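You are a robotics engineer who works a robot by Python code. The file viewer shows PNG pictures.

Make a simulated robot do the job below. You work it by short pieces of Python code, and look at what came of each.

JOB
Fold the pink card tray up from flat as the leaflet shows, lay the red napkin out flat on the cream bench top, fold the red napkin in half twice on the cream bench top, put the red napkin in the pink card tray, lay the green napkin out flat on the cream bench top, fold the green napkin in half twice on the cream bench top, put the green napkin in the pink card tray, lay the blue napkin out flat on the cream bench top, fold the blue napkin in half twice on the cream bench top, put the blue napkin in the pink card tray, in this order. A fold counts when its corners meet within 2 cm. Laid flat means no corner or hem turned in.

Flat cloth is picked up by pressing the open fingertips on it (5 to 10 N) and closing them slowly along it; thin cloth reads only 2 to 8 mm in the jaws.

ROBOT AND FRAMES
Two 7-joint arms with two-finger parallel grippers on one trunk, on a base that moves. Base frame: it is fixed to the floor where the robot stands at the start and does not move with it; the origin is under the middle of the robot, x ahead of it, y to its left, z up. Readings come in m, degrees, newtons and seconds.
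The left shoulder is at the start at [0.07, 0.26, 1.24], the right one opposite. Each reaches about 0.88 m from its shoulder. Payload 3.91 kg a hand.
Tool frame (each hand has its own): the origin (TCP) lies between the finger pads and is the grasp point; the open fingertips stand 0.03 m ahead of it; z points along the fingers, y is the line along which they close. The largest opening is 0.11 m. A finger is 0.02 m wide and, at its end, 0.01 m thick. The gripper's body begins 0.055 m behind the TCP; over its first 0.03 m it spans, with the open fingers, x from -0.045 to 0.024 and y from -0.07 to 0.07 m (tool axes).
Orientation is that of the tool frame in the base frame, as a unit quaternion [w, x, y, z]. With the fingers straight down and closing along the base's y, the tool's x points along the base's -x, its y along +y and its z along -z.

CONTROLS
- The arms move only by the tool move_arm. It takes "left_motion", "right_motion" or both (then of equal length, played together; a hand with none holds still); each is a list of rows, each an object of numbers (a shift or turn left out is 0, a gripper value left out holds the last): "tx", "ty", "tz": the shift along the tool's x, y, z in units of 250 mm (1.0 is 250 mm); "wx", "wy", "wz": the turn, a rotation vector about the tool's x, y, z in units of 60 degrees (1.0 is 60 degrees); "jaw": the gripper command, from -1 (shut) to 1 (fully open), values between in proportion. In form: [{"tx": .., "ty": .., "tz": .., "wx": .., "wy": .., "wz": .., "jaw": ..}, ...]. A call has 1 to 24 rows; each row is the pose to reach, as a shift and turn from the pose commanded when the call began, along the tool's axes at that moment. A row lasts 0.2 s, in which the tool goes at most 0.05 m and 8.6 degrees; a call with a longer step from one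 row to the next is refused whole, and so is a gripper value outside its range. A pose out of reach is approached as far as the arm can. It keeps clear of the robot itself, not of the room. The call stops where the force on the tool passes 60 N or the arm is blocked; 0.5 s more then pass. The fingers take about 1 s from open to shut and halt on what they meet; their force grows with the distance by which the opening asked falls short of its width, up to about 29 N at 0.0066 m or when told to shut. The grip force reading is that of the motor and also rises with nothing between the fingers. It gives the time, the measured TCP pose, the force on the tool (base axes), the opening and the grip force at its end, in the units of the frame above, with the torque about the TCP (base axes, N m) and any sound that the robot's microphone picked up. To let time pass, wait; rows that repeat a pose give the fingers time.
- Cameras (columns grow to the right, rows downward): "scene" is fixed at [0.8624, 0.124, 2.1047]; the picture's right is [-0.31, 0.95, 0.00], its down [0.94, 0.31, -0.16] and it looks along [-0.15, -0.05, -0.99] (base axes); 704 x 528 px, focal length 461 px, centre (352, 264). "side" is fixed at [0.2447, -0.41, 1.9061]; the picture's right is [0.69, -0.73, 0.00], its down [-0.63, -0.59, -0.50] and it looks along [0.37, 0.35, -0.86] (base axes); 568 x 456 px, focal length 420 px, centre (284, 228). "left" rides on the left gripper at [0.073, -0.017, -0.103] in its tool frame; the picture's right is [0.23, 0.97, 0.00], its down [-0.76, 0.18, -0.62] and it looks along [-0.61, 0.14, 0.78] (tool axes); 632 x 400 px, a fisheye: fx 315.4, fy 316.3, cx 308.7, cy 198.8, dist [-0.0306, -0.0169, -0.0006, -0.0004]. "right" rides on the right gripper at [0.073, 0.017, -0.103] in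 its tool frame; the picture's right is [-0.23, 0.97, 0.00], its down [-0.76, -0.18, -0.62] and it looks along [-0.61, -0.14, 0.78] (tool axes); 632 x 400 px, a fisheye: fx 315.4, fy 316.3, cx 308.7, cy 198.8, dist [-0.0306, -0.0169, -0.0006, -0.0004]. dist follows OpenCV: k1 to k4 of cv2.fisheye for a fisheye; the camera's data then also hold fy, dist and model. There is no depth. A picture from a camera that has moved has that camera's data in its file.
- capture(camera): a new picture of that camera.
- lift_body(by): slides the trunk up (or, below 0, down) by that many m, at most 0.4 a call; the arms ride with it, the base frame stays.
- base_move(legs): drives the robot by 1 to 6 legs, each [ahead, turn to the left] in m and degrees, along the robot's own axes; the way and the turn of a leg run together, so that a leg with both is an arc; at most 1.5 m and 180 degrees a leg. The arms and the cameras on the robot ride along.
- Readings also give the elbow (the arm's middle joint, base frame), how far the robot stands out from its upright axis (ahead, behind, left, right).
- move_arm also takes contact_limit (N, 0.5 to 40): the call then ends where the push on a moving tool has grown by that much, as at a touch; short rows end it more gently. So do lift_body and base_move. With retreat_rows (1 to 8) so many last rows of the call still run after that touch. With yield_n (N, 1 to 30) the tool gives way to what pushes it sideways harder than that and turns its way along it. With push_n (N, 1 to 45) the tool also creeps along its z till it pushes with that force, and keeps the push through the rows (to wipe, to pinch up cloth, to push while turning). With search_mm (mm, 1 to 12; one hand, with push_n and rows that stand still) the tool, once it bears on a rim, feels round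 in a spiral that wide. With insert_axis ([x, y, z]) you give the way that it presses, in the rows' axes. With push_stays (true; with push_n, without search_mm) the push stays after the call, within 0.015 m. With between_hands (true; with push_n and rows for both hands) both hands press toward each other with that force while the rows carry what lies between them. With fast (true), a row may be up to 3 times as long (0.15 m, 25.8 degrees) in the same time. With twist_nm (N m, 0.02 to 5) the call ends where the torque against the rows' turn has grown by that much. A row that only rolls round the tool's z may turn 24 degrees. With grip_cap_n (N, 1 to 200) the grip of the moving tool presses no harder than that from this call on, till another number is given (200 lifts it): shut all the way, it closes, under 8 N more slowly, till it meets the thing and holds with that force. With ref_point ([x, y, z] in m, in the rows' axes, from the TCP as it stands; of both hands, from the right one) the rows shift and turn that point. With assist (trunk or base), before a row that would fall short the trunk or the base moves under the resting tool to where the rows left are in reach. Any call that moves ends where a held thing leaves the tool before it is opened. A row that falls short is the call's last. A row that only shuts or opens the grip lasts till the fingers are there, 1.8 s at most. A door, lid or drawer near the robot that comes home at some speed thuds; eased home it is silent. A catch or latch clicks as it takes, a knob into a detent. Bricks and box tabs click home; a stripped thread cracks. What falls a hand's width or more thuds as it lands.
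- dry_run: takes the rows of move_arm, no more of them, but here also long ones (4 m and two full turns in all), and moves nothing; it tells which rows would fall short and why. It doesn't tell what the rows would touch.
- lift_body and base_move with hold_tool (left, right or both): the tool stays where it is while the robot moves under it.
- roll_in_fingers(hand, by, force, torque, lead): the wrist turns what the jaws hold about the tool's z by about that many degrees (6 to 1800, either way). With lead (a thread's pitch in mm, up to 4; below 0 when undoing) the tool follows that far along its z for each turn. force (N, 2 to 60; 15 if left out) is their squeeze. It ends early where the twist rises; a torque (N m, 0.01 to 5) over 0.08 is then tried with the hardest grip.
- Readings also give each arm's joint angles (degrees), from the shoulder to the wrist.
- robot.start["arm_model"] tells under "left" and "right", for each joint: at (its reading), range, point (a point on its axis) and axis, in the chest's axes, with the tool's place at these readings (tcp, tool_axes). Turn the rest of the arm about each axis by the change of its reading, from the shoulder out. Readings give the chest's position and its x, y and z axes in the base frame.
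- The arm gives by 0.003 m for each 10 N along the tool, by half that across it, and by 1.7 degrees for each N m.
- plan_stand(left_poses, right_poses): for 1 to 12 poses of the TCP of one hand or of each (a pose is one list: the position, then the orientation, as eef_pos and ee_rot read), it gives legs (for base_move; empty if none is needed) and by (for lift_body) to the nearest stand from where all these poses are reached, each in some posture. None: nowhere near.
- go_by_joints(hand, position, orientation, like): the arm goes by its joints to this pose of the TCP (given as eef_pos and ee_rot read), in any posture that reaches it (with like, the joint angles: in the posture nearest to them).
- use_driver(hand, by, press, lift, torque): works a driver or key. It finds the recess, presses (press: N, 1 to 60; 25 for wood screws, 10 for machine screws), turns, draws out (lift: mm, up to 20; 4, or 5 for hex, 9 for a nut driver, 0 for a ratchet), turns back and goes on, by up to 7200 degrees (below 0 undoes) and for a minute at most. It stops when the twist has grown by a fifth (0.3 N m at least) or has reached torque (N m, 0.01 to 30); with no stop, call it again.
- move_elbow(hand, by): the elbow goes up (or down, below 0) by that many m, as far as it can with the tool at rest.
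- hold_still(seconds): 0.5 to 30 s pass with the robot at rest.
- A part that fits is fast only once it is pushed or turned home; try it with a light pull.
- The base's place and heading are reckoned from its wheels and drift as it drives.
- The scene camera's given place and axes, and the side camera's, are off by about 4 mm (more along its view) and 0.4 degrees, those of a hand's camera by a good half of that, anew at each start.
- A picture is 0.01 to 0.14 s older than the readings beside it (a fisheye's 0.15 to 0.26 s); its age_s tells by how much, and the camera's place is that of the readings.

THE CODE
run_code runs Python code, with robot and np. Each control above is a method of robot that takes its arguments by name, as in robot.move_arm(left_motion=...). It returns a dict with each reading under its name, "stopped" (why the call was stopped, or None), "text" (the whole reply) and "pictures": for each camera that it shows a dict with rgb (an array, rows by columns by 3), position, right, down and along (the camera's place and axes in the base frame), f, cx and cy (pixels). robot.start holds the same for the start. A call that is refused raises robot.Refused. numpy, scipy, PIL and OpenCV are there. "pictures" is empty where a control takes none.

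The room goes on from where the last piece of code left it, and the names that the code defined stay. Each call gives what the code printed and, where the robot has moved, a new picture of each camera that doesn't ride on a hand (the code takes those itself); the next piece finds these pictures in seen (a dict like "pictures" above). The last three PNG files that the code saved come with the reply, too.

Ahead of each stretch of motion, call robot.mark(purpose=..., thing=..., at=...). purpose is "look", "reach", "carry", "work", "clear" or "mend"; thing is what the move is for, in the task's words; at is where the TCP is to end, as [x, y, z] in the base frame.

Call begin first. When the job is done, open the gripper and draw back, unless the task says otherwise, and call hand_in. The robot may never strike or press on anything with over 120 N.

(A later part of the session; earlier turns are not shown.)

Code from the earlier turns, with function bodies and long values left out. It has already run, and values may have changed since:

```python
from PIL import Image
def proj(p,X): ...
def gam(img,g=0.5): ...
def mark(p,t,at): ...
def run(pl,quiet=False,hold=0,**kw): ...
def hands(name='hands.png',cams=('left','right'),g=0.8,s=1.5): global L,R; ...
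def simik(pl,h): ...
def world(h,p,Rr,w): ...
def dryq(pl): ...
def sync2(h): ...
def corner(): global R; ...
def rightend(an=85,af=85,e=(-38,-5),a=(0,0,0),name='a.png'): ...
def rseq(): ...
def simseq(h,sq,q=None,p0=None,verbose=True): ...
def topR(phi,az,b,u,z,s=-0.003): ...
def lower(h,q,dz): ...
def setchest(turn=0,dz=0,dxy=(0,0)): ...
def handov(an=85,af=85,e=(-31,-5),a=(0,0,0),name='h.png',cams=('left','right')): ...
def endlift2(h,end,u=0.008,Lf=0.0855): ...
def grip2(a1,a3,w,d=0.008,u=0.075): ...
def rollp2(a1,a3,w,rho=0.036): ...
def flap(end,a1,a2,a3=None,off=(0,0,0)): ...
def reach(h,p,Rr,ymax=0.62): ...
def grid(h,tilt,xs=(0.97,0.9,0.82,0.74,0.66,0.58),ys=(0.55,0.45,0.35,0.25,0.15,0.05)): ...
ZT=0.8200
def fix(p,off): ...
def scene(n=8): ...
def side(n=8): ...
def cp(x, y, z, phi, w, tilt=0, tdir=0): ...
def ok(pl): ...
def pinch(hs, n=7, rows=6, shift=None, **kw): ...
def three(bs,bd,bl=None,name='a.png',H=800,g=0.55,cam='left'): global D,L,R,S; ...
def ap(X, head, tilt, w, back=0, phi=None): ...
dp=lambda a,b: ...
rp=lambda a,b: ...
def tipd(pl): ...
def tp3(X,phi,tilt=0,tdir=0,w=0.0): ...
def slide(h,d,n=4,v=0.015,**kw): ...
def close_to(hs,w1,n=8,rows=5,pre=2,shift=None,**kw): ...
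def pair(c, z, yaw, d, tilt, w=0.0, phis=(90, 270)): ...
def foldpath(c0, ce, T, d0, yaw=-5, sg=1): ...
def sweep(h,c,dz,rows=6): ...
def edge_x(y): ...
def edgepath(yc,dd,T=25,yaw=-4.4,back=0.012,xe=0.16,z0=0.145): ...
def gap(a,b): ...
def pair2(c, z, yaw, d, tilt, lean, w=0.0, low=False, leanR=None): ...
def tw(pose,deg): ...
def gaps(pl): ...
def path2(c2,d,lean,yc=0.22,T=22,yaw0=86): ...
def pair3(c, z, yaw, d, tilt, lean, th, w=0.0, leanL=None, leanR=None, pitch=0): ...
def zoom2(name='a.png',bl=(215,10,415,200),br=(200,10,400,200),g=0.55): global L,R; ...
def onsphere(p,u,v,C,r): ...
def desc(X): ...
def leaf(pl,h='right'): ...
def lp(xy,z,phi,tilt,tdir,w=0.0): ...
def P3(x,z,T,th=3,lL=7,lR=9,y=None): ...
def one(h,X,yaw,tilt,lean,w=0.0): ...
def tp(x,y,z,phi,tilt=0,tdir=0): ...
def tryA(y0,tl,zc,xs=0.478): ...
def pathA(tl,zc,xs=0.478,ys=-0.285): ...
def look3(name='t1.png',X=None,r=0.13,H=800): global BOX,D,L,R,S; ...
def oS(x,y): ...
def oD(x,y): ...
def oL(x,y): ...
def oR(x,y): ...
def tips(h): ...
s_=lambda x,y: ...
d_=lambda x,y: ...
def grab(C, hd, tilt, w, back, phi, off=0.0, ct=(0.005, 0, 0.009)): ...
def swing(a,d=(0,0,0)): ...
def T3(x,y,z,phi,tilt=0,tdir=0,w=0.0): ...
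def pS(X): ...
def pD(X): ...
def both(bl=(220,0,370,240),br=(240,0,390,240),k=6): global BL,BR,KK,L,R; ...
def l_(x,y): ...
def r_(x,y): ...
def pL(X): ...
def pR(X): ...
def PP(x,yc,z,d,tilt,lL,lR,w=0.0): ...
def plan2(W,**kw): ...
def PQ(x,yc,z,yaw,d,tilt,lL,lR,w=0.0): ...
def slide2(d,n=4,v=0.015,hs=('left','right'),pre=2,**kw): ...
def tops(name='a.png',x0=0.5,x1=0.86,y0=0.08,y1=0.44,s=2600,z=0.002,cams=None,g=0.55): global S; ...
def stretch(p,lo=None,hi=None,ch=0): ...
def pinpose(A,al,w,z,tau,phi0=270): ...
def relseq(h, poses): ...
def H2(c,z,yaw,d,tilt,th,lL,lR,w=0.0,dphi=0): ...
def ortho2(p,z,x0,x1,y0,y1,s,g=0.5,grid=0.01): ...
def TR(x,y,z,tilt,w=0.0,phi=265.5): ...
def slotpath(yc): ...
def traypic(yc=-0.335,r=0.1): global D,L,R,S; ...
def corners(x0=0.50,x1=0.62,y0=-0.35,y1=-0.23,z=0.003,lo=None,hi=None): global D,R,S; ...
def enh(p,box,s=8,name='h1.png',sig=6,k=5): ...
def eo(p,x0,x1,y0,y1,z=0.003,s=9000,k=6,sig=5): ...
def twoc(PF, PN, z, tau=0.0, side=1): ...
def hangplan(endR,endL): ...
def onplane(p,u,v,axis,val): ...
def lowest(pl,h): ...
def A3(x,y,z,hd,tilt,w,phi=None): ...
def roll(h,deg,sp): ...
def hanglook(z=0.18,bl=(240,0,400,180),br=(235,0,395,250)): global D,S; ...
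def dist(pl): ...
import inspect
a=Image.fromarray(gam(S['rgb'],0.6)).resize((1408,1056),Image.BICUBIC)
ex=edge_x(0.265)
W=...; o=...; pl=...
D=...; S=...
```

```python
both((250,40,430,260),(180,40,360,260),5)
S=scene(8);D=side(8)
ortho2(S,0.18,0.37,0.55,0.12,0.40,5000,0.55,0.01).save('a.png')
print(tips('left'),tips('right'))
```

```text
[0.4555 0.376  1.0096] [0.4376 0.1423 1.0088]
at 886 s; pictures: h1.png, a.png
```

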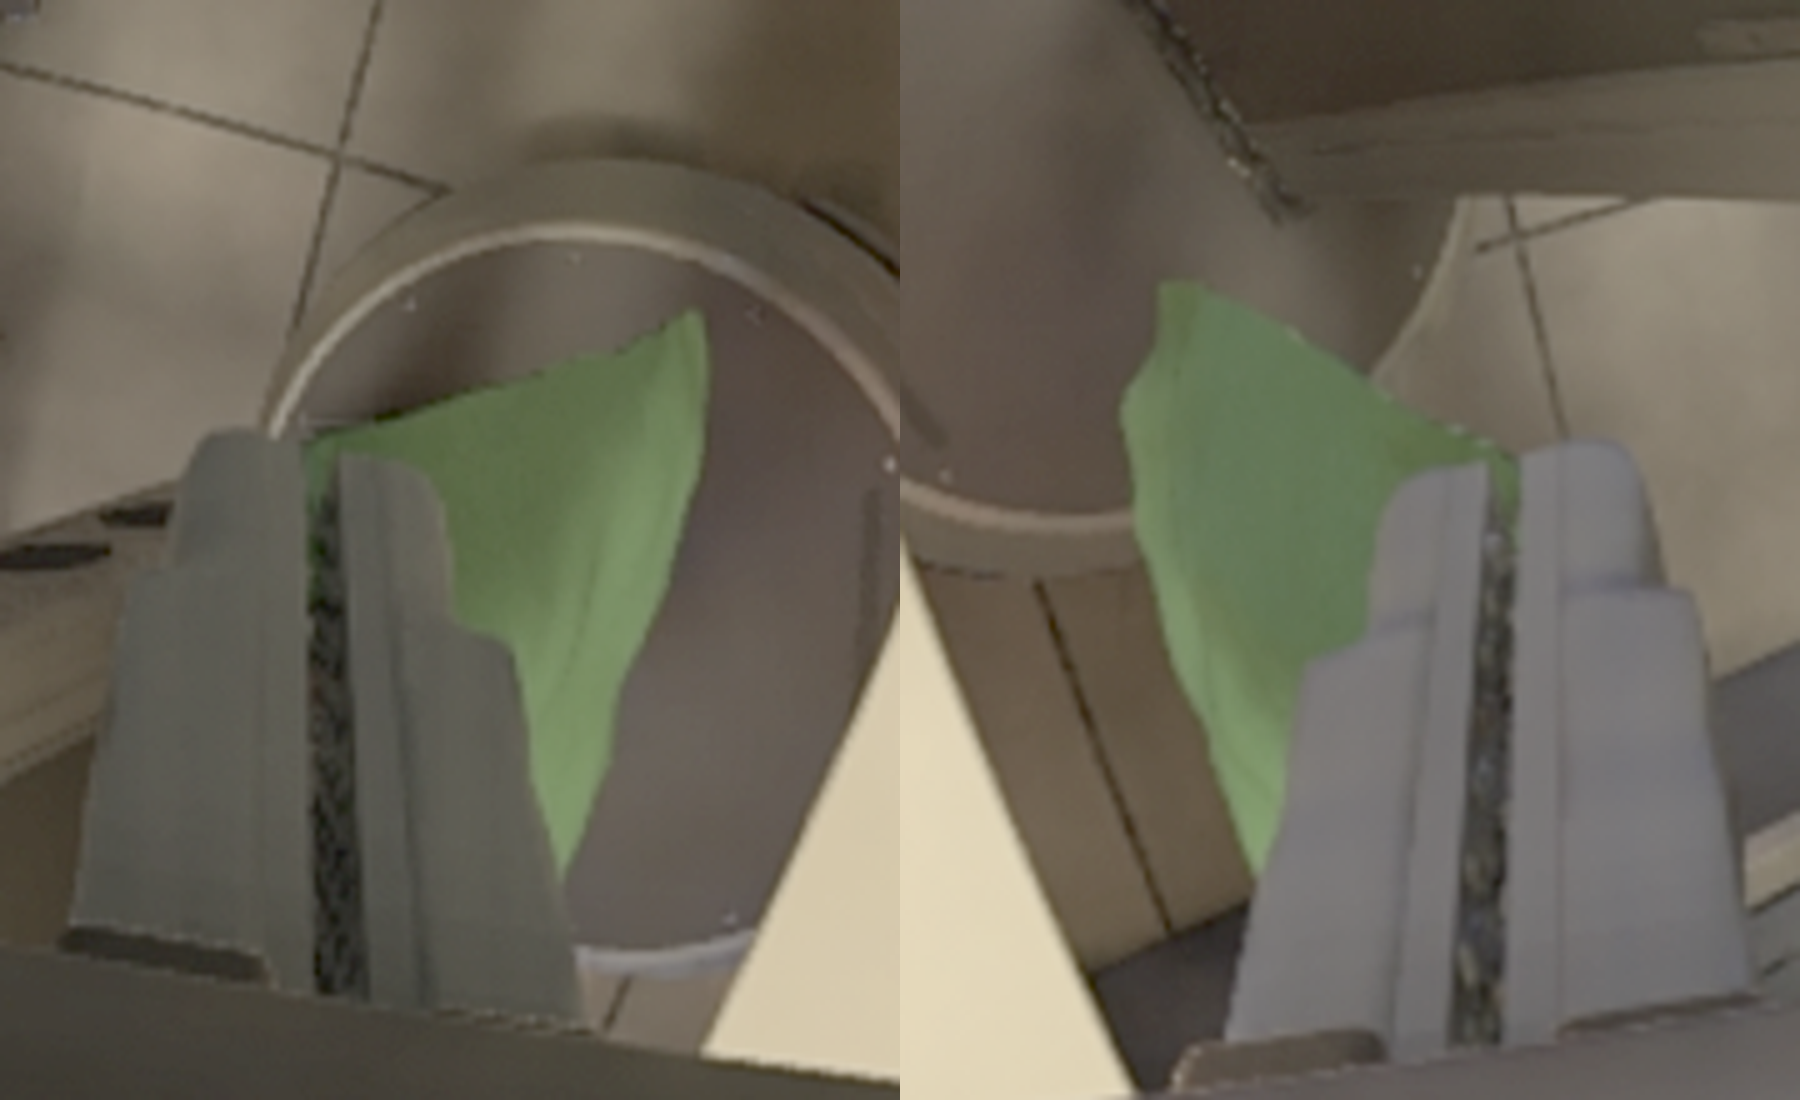

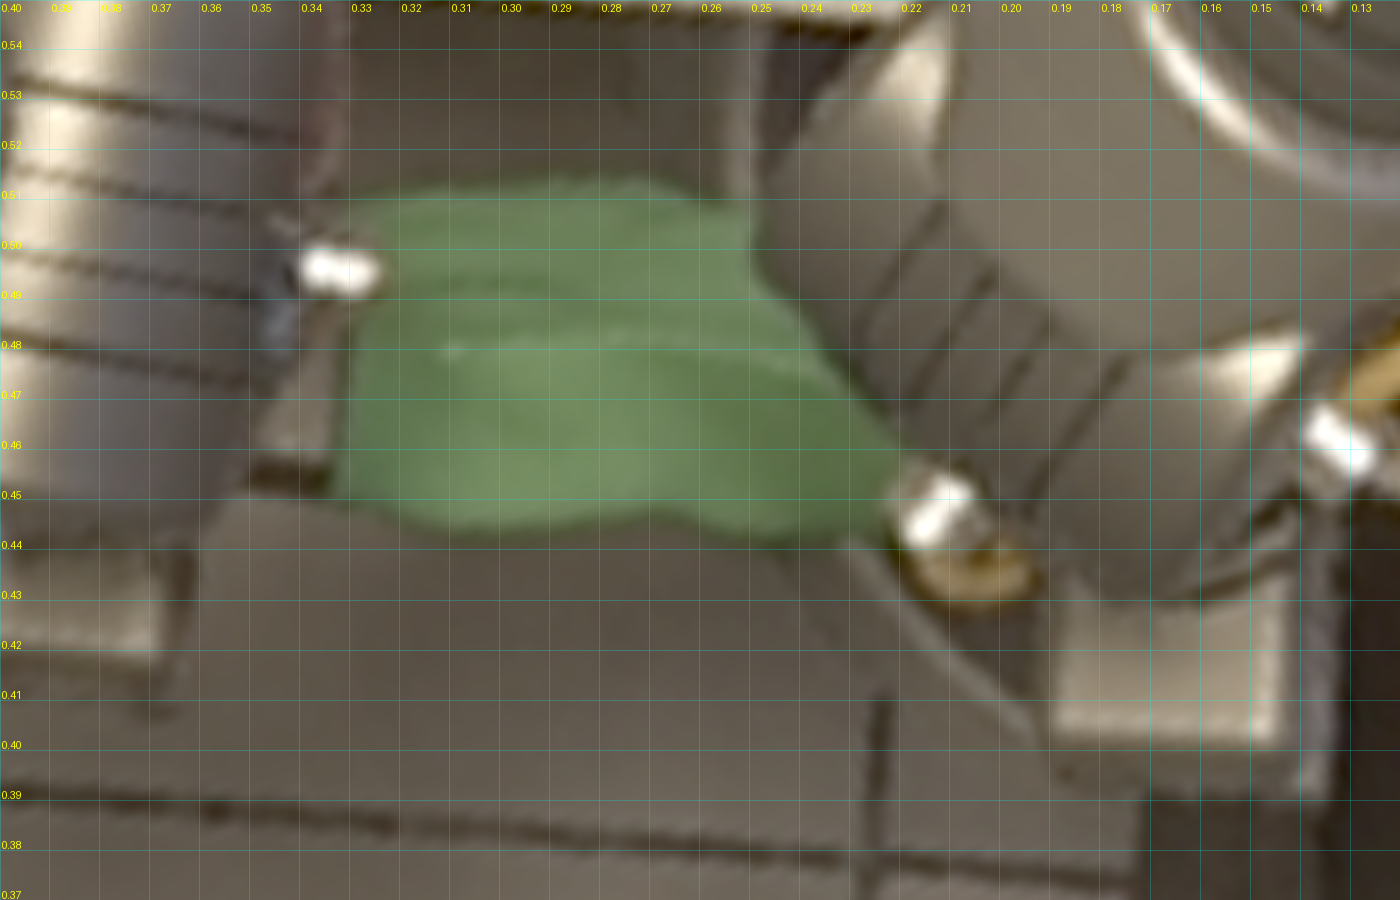

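```python
W=[PP(ex+0.06,0.262,0.125,0.235,-22,-8,-8),PP(ex+0.185,0.26,0.075,0.236,-14,-8,-8)]
pl=plan2(W,v=0.022)
o=ok(pl);print(len(pl['left']),o,gaps(pl),simik(pl,'left')[0].max())
if o:
    mark('work','lay the green napkin out flat',pl['left'][-1][0]);run(pl)
    hands('h1.png')
    S=scene(8);D=side(8)
    ortho2(S,0.003,0.42,0.80,0.08,0.46,3000,0.55,0.02).save('a.png')
```

```text
14 True 0.064 0.52
t 889.1 stopped None {}
left [0.7009 0.3729 0.9238] z [-0.229  0.156 -0.961] phi 84.0 F [-0.1, -0.5, 0.2] w 0.0019 g 28.3 
    q [85.3, 6.7, -126.9, 84.3, -66.0, 7.0, 59.5] el [0.6523, 0.48, 1.3237]
right [0.6842 0.1442 0.9231] z [-0.248 -0.121 -0.961] phi -92.2 F [-0.5, 0.0, 0.1] w 0.0021 g 29.0 
    q [86.0, -1.7, -128.3, 91.4, -54.7, 11.0, 109.2] el [0.77, -0.0093, 1.326]
at 890 s; pictures: scene, side, h1.png, a.png
```

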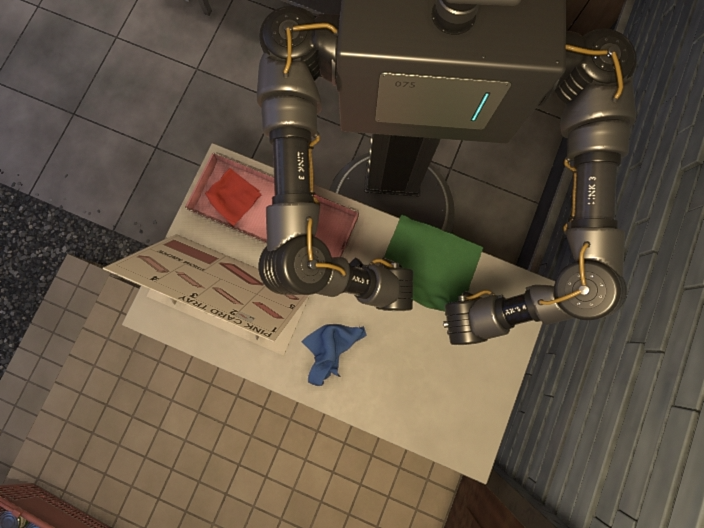

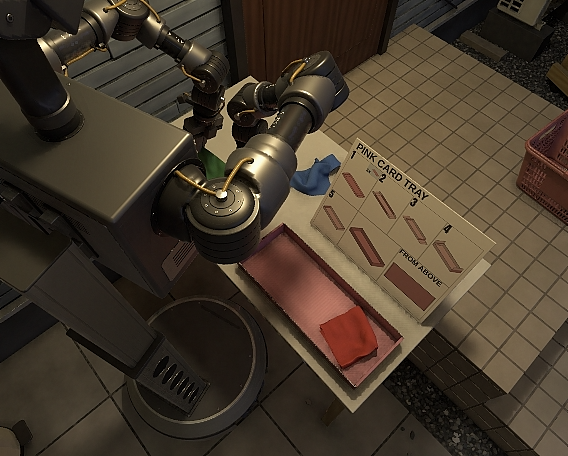

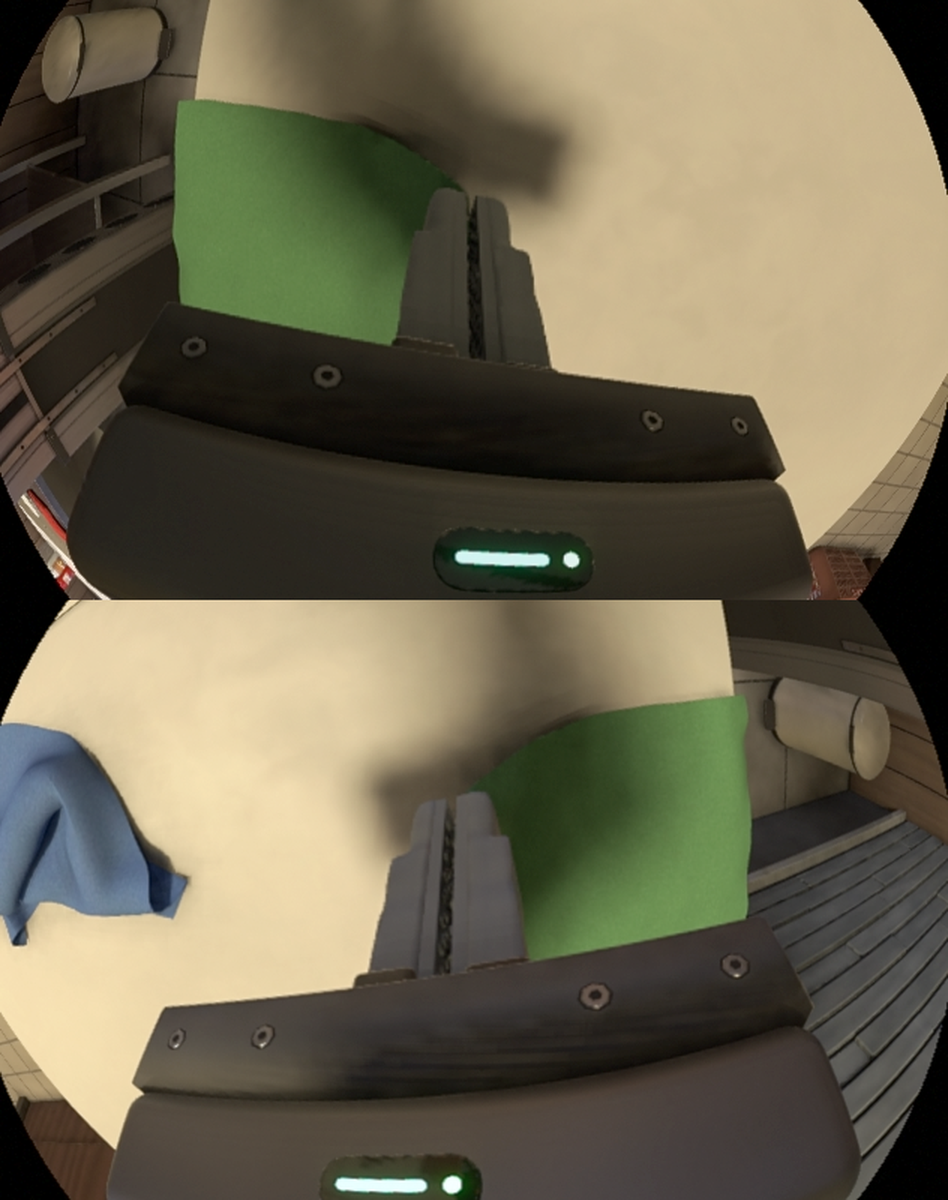

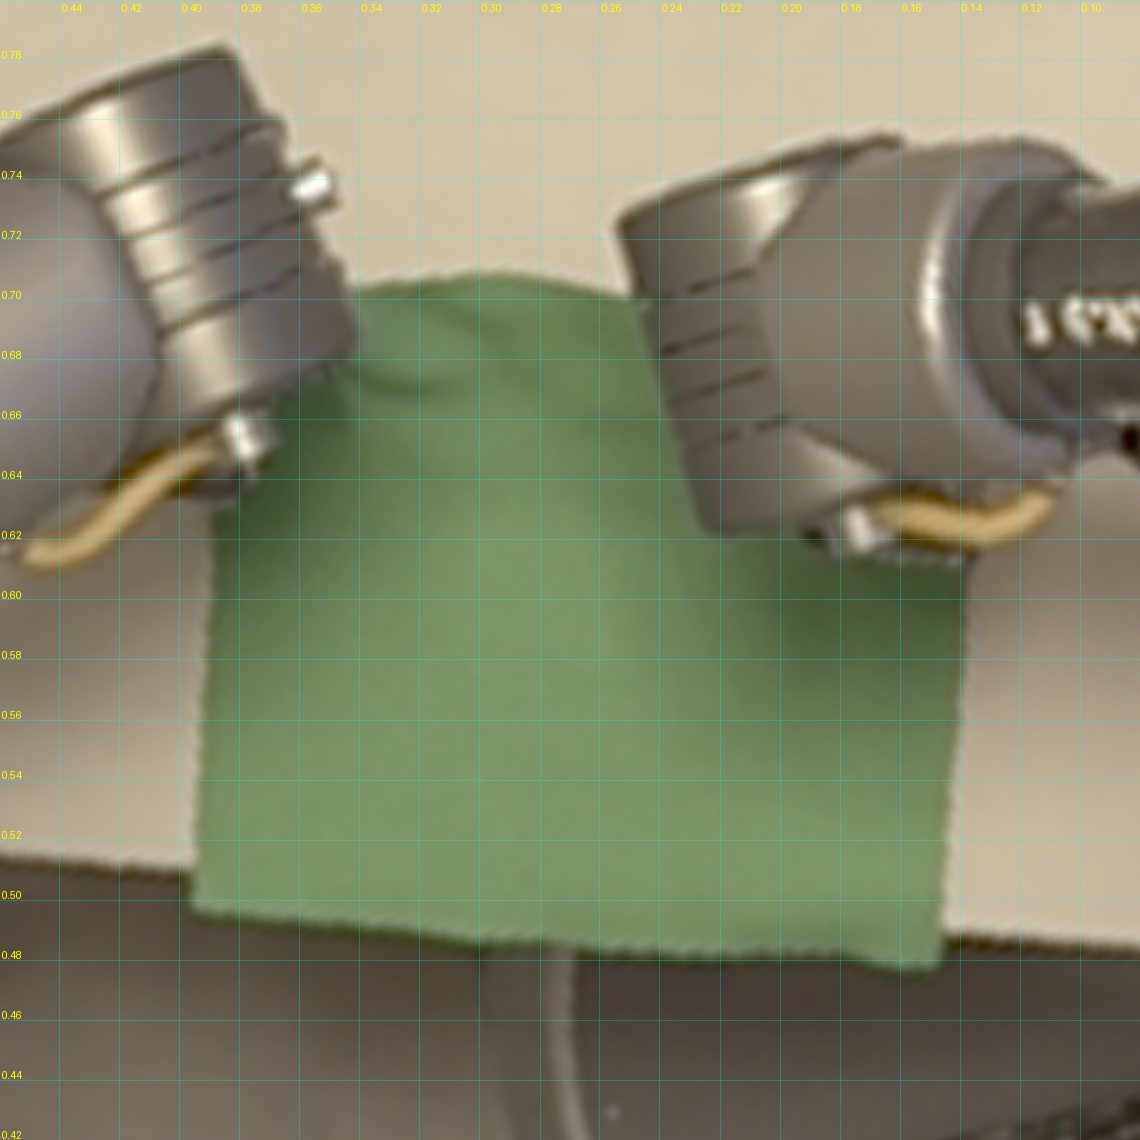

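```python
S=scene(12);D=side(12)
eo(S,0.62,0.73,0.20,0.37,z=0.06,s=5500).save('a.png')
u_,v_=proj(D,[0.68,0.3,ZT+0.06]);print(u_,v_)
Image.fromarray(gam(D['rgb'],0.5)).crop((int(u_)-40,int(v_)-40,int(u_)+40,int(v_)+40)).resize((1120,1120),Image.BICUBIC).save('b.png')
print(tips('left'),tips('right'),np.linalg.norm(tips('left')-tips('right')))
```

```text
213.4978635180881 168.96872706728735
[0.694  0.3776 0.895 ] [0.6767 0.1406 0.8943] 0.23762530171781318
at 890 s; pictures: a.png, b.png
```

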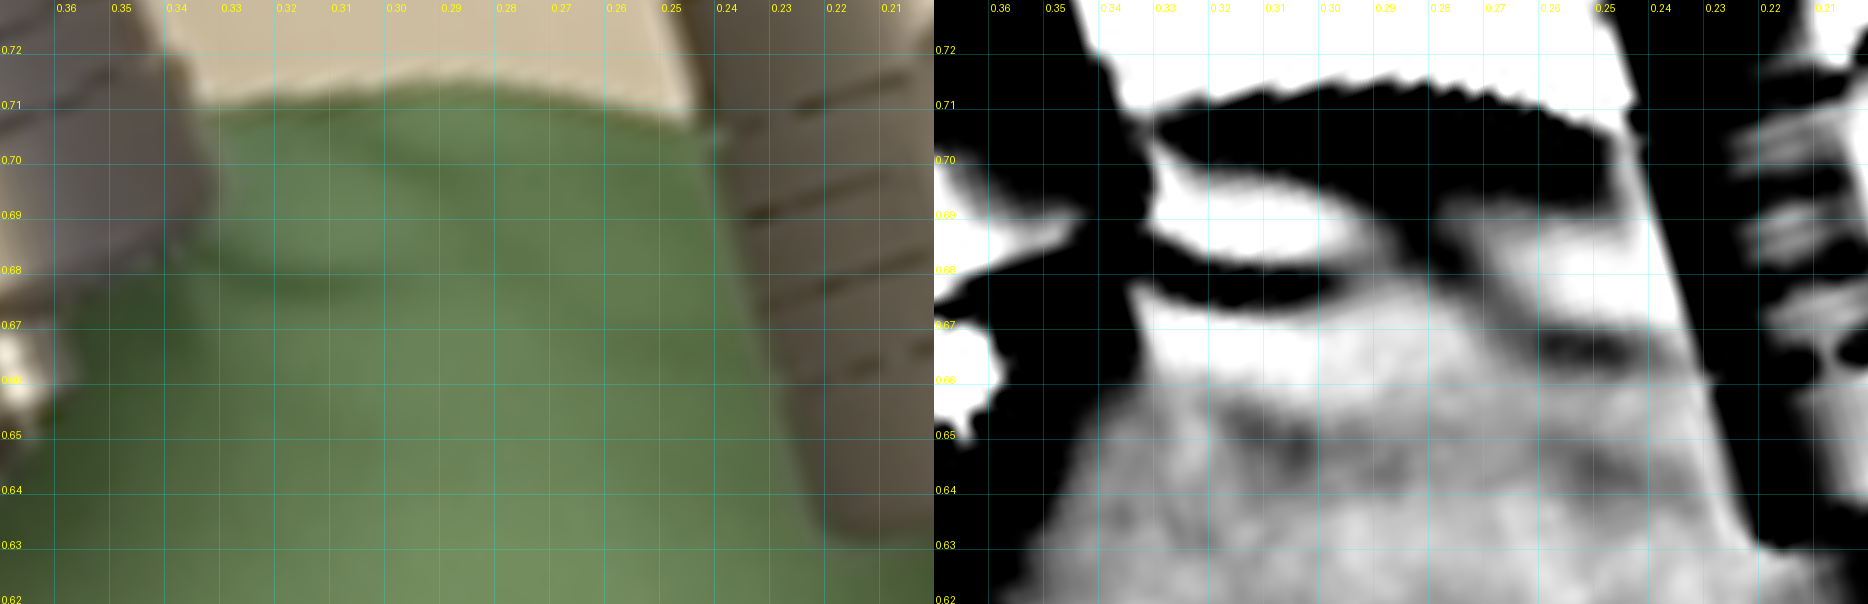

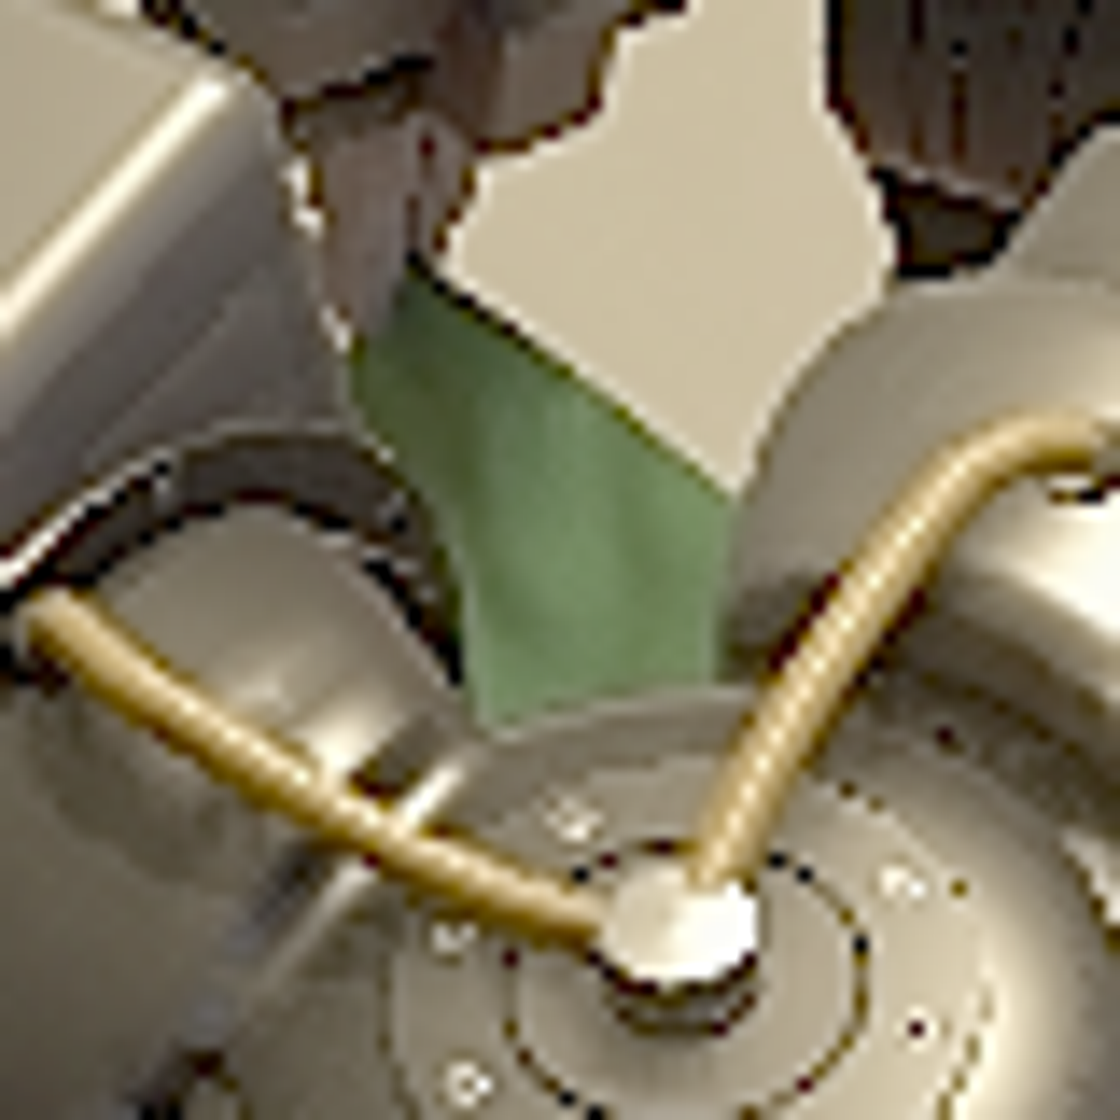

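```python
W=[PP(0.720,0.258,0.073,0.2395,-12,-8,-8),PP(0.735,0.257,0.048,0.2405,-6,-8,-8)]
pl=plan2(W,v=0.014)
o=ok(pl);print(len(pl['left']),o,gaps(pl),simik(pl,'left')[0].max())
if o:
    mark('work','lay the green napkin out flat',pl['left'][-1][0]);run(pl)
    S=scene(12);D=side(12)
    eo(S,0.68,0.79,0.19,0.36,z=0.04,s=5500).save('a.png')
    u_,v_=proj(D,[0.73,0.3,ZT+0.04])
    Image.fromarray(gam(D['rgb'],0.5)).crop((int(u_)-40,int(v_)-40,int(u_)+40,int(v_)+40)).resize((960,960),Image.BICUBIC).save('b.png')
    ortho2(S,0.003,0.46,0.84,0.08,0.46,2600,0.55,0.02).save('c.png')
    print(tips('left'),tips('right'),np.linalg.norm(tips('left')-tips('right')))
```

```text
6 True 0.072 0.48
t 891.3 stopped None {}
left [0.7476 0.3711 0.8967] z [-0.096  0.147 -0.984] phi 85.2 F [0.9, -0.2, 0.2] w 0.0019 g 29.2 
    q [82.7, 5.2, -127.9, 76.7, -61.0, 1.7, 56.4] el [0.6517, 0.4715, 1.306]
right [0.7273 0.1403 0.8988] z [-0.117 -0.134 -0.984] phi -93.3 F [-0.6, -0.3, -0.1] w 0.0021 g 29.1 
    q [83.0, -2.0, -128.4, 84.3, -57.8, 4.7, 104.7] el [0.7652, -0.0068, 1.3063]
[0.7447 0.3755 0.8672] [0.7238 0.1363 0.8693] 0.24017472607553877
at 891 s; pictures: scene, side, a.png, b.png, c.png
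```

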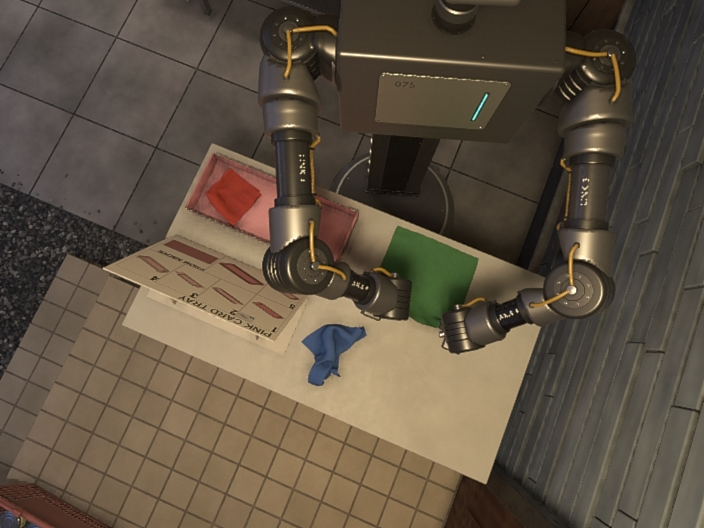

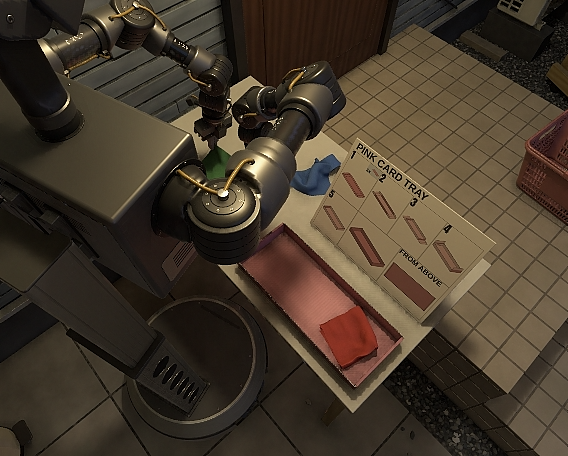

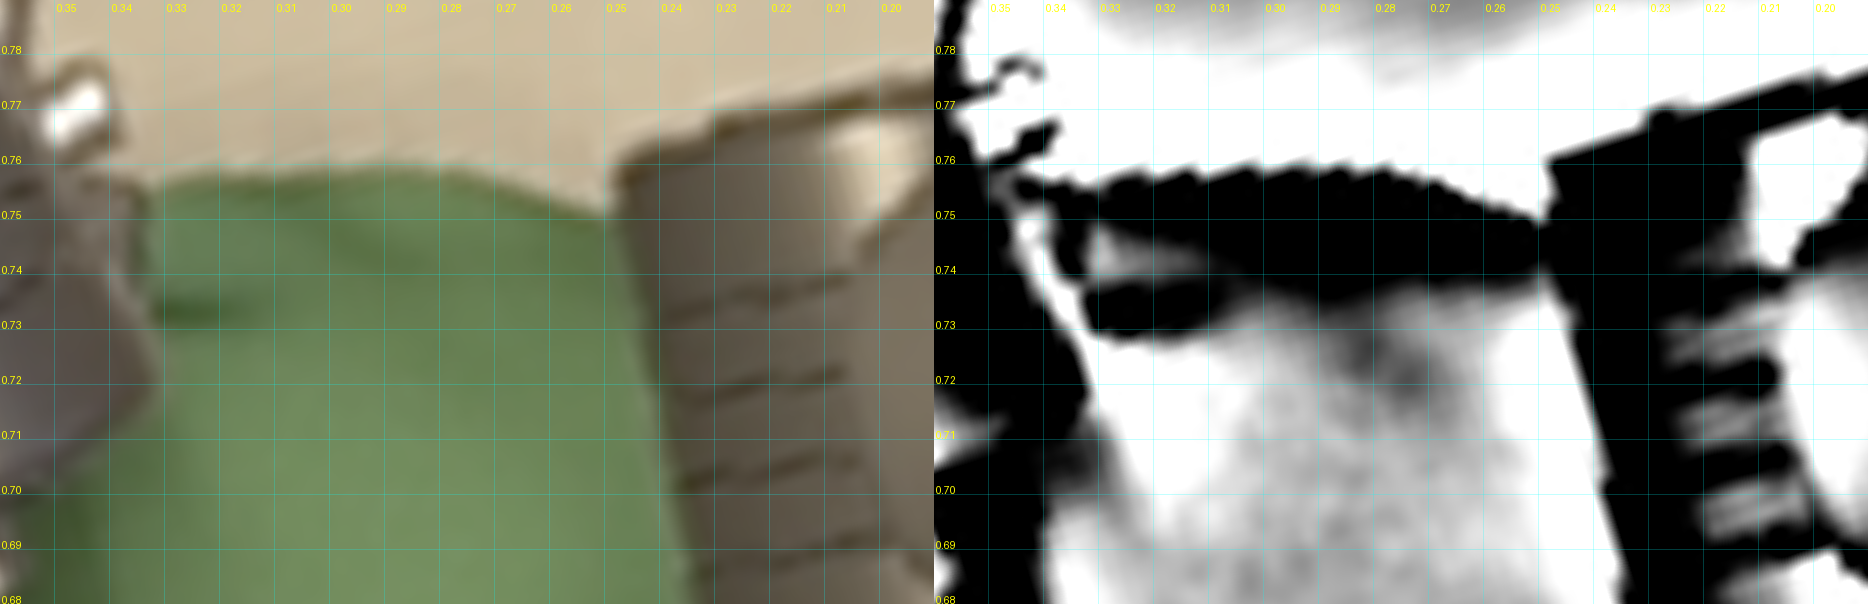

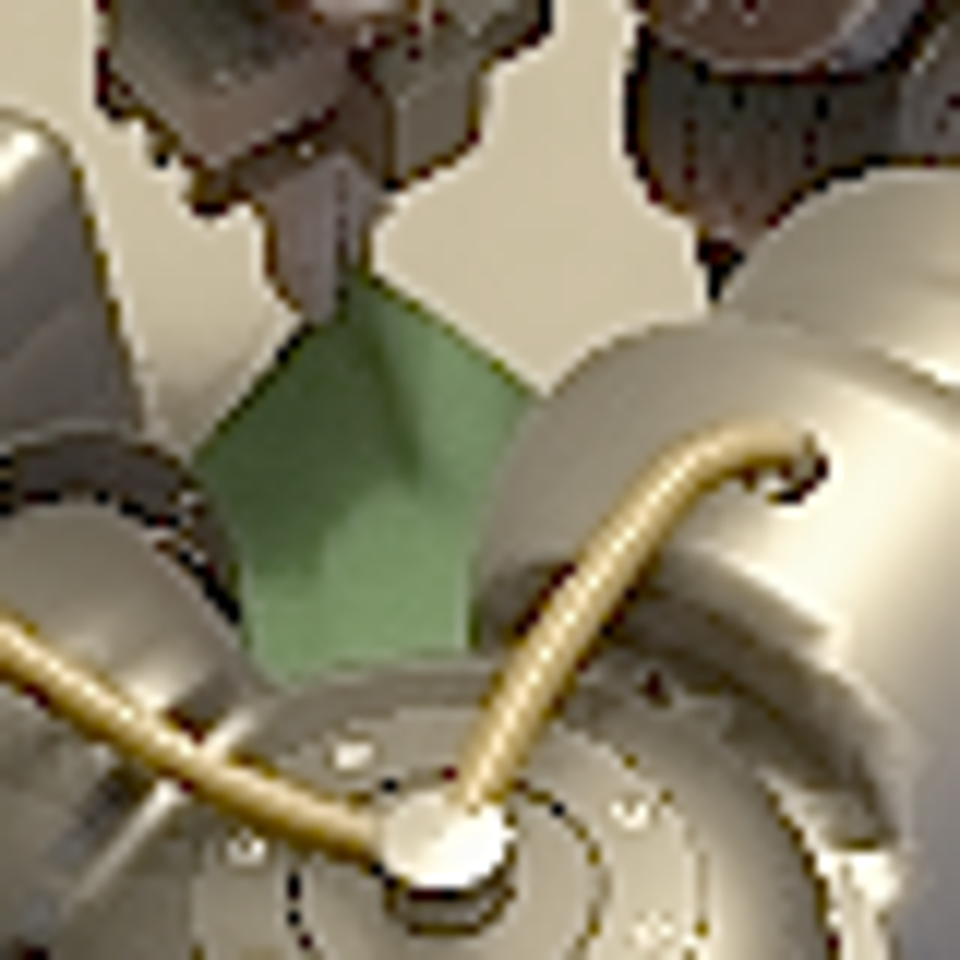

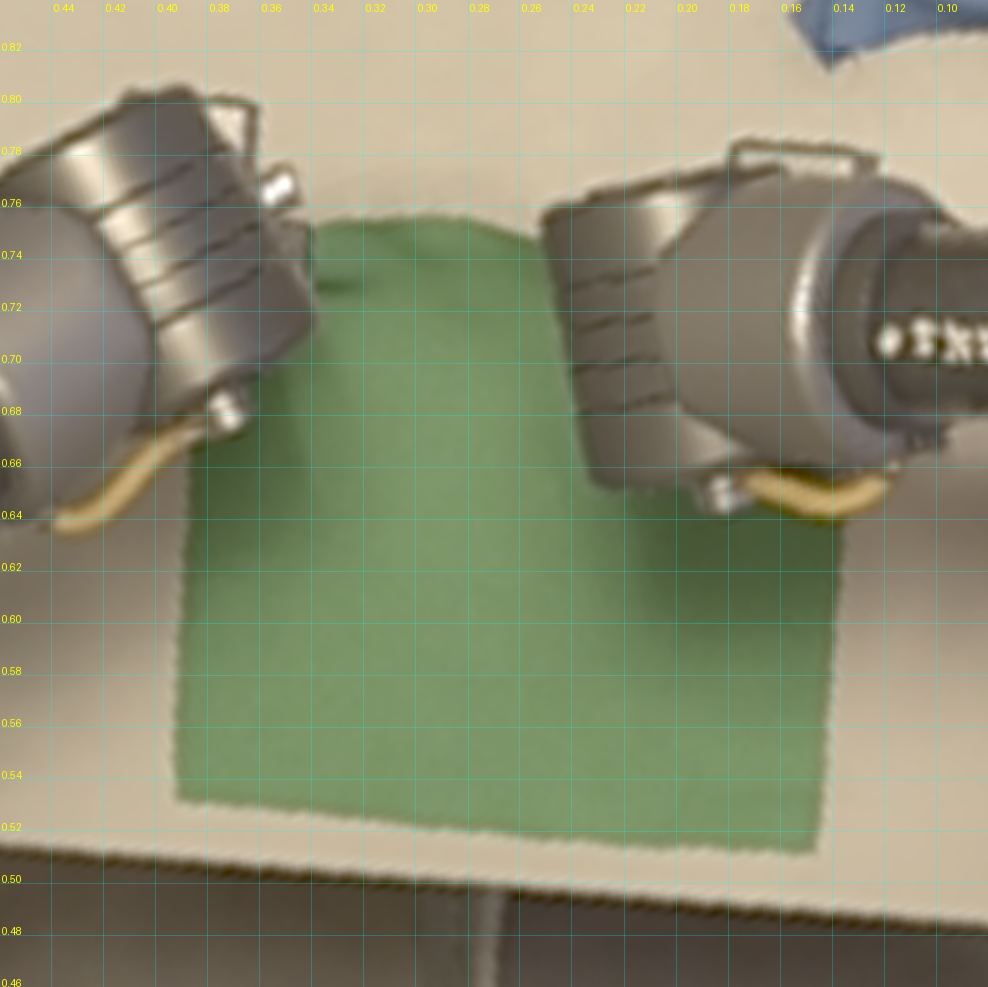

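```python
W=[PP(0.751,0.256,0.022,0.242,0,-6,-6),PP(0.759,0.2555,0.009,0.242,5,-5,-5)]
pl=plan2(W,v=0.014)
o=ok(pl);print(len(pl['left']),o,gaps(pl),lowest(pl,'left'),lowest(pl,'right'))
if o:
    mark('work','lay the green napkin out flat',pl['left'][-1][0]);run(pl)
    S=scene(12);D=side(12)
    hands('h1.png')
    ortho2(S,0.003,0.46,0.84,0.08,0.46,2600,0.55,0.02).save('c.png')
    u_,v_=proj(D,[0.75,0.3,ZT+0.01])
    Image.fromarray(gam(D['rgb'],0.5)).crop((int(u_)-40,int(v_)-40,int(u_)+40,int(v_)+40)).resize((960,960),Image.BICUBIC).save('b.png')
```

```text
5 True 0.081 0.173 0.173
t 893.0 stopped None {}
left [0.7661 0.3731 0.8588] z [ 0.096  0.082 -0.992] phi 86.4 F [0.1, 0.2, 0.2] w 0.0019 g 28.9 
    q [77.8, 9.8, -125.5, 77.6, -52.0, -11.5, 53.0] el [0.636, 0.4991, 1.2734]
right [0.7441 0.1361 0.8586] z [ 0.084 -0.094 -0.992] phi -94.6 F [-0.5, -0.3, 3.5] w 0.0021 g 28.8 
    q [77.0, -0.2, -126.4, 83.9, -59.0, -13.2, 104.4] el [0.7612, -0.0237, 1.2652]
at 893 s; pictures: scene, side, h1.png, c.png, b.png
```

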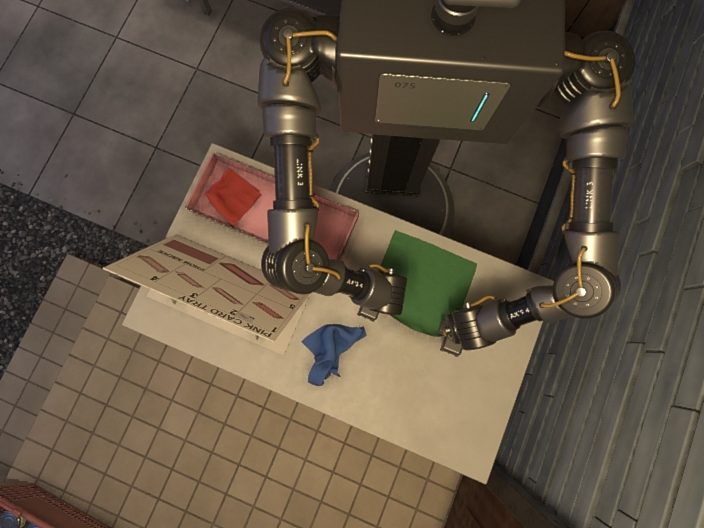

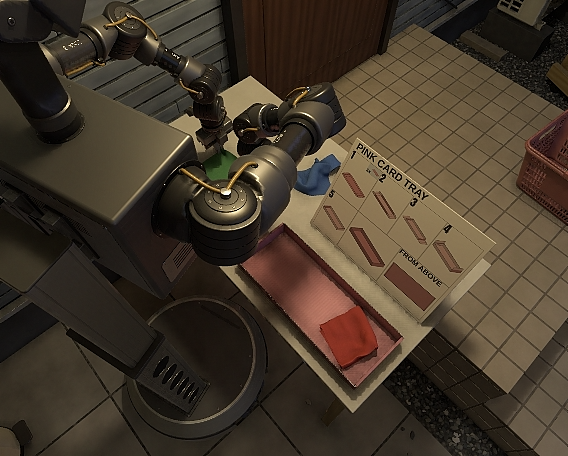

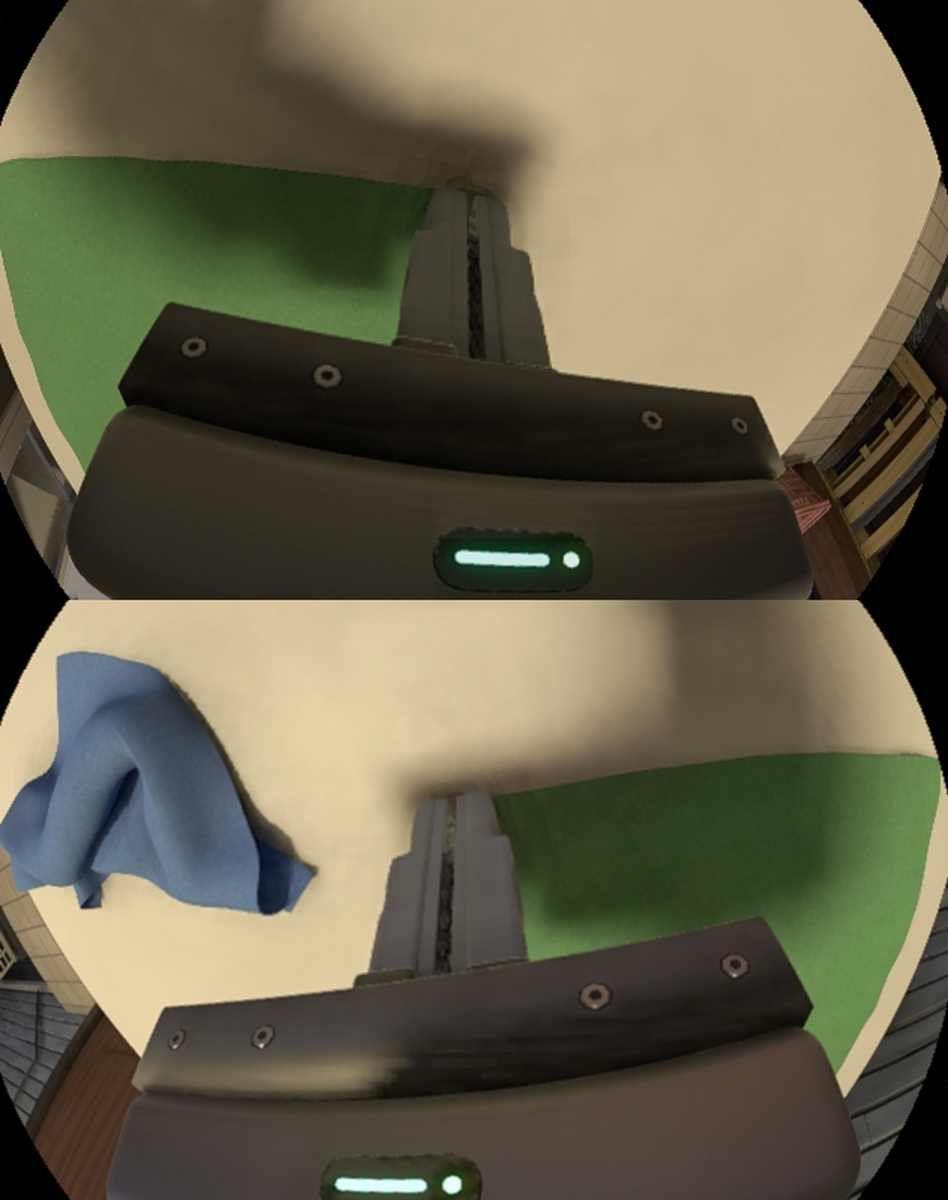

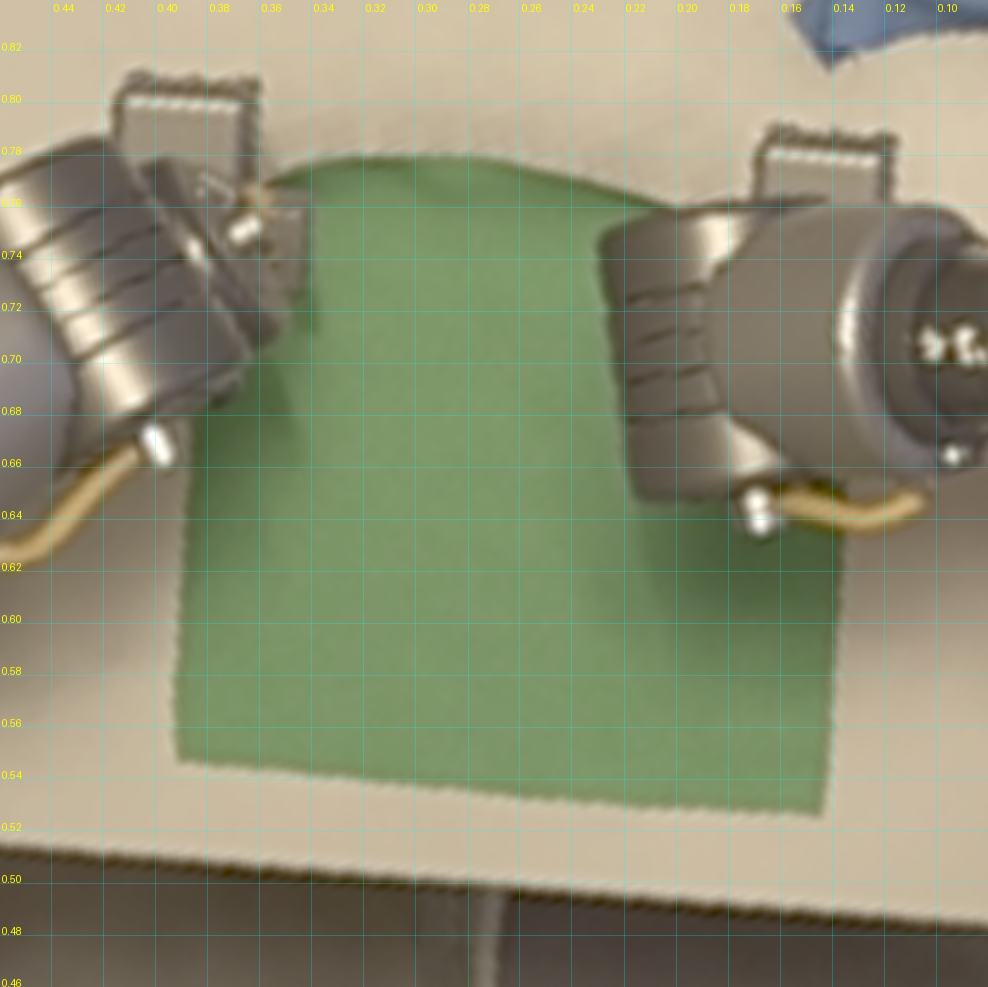

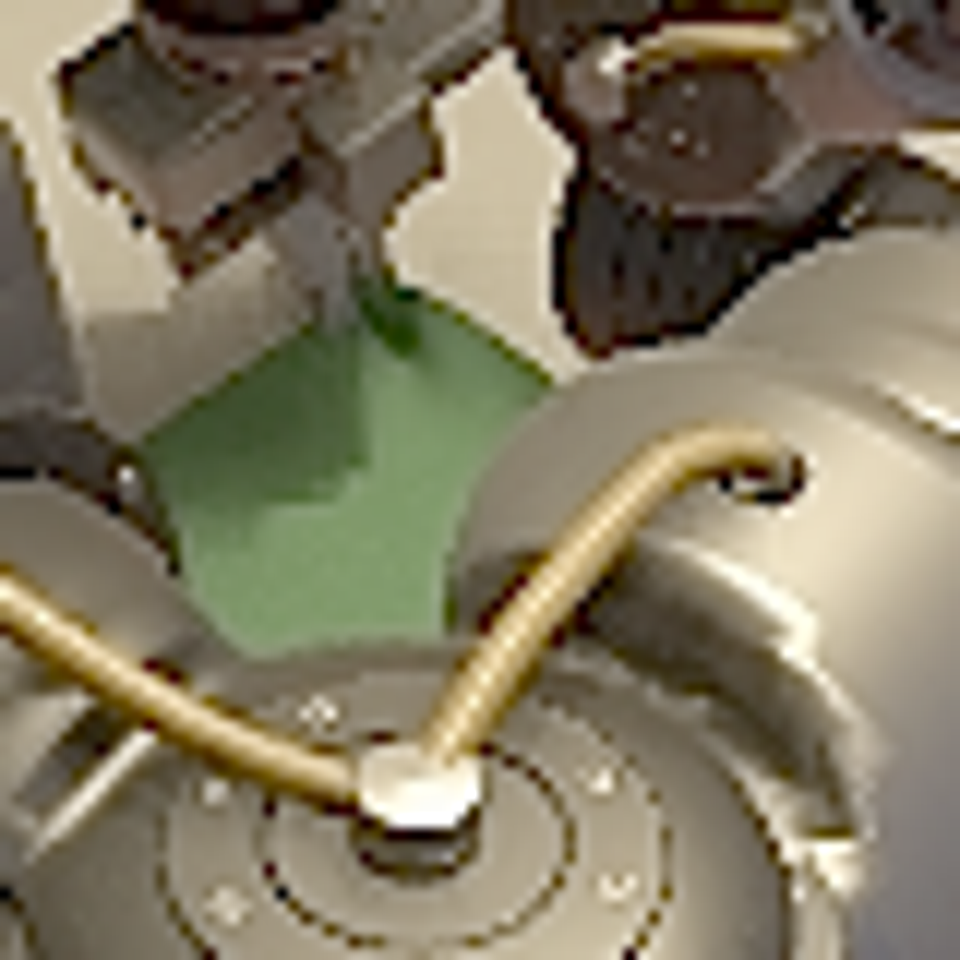

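```python
W=[PP(0.765,0.255,0.012,0.242,3,-4,-4,0.02),PP(0.786,0.2535,0.014,0.242,0,-3,-3,0.022)]
pl=plan2(W,v=0.009,vj=0.01,ease=False)
o=ok(pl);print(len(pl['left']),o)
if o:
    mark('clear','green napkin',pl['left'][-1][0]);run(pl,quiet=True)
    W=[PP(0.787,0.254,0.05,0.242,0,0,0,0.03),PP(0.74,0.26,0.11,0.25,0,0,0,0.045),PP(0.655,0.262,0.11,0.25,0,0,0,0.052)]
    pl=plan2(W,v=0.035)
    if ok(pl):
        mark('reach','green napkin',pl['left'][-1][0]);run(pl)
    S=scene(12);D=side(12)
    hands('h1.png')
    ortho2(S,0.003,0.46,0.84,0.08,0.46,2600,0.55,0.02).save('c.png')
```

```text
5 True
t 897.0 stopped None {}
left [0.6646 0.3859 0.9598] z [ 0.001 -0.004 -1.   ] phi 86.0 F [-0.4, -0.7, 0.5] w 0.0517 g 0.1 
    q [86.2, 24.3, -117.9, 110.6, -63.0, -13.2, 66.4] el [0.6089, 0.5858, 1.3319]
right [0.6436 0.1355 0.9597] z [-0.004 -0.001 -1.   ] phi -94.3 F [-0.6, 0.2, -0.3] w 0.0513 g 0.1 
    q [84.3, 2.8, -117.1, 114.6, -66.9, -16.0, 127.6] el [0.7737, -0.0315, 1.322]
at 897 s; pictures: scene, side, h1.png, c.png
```

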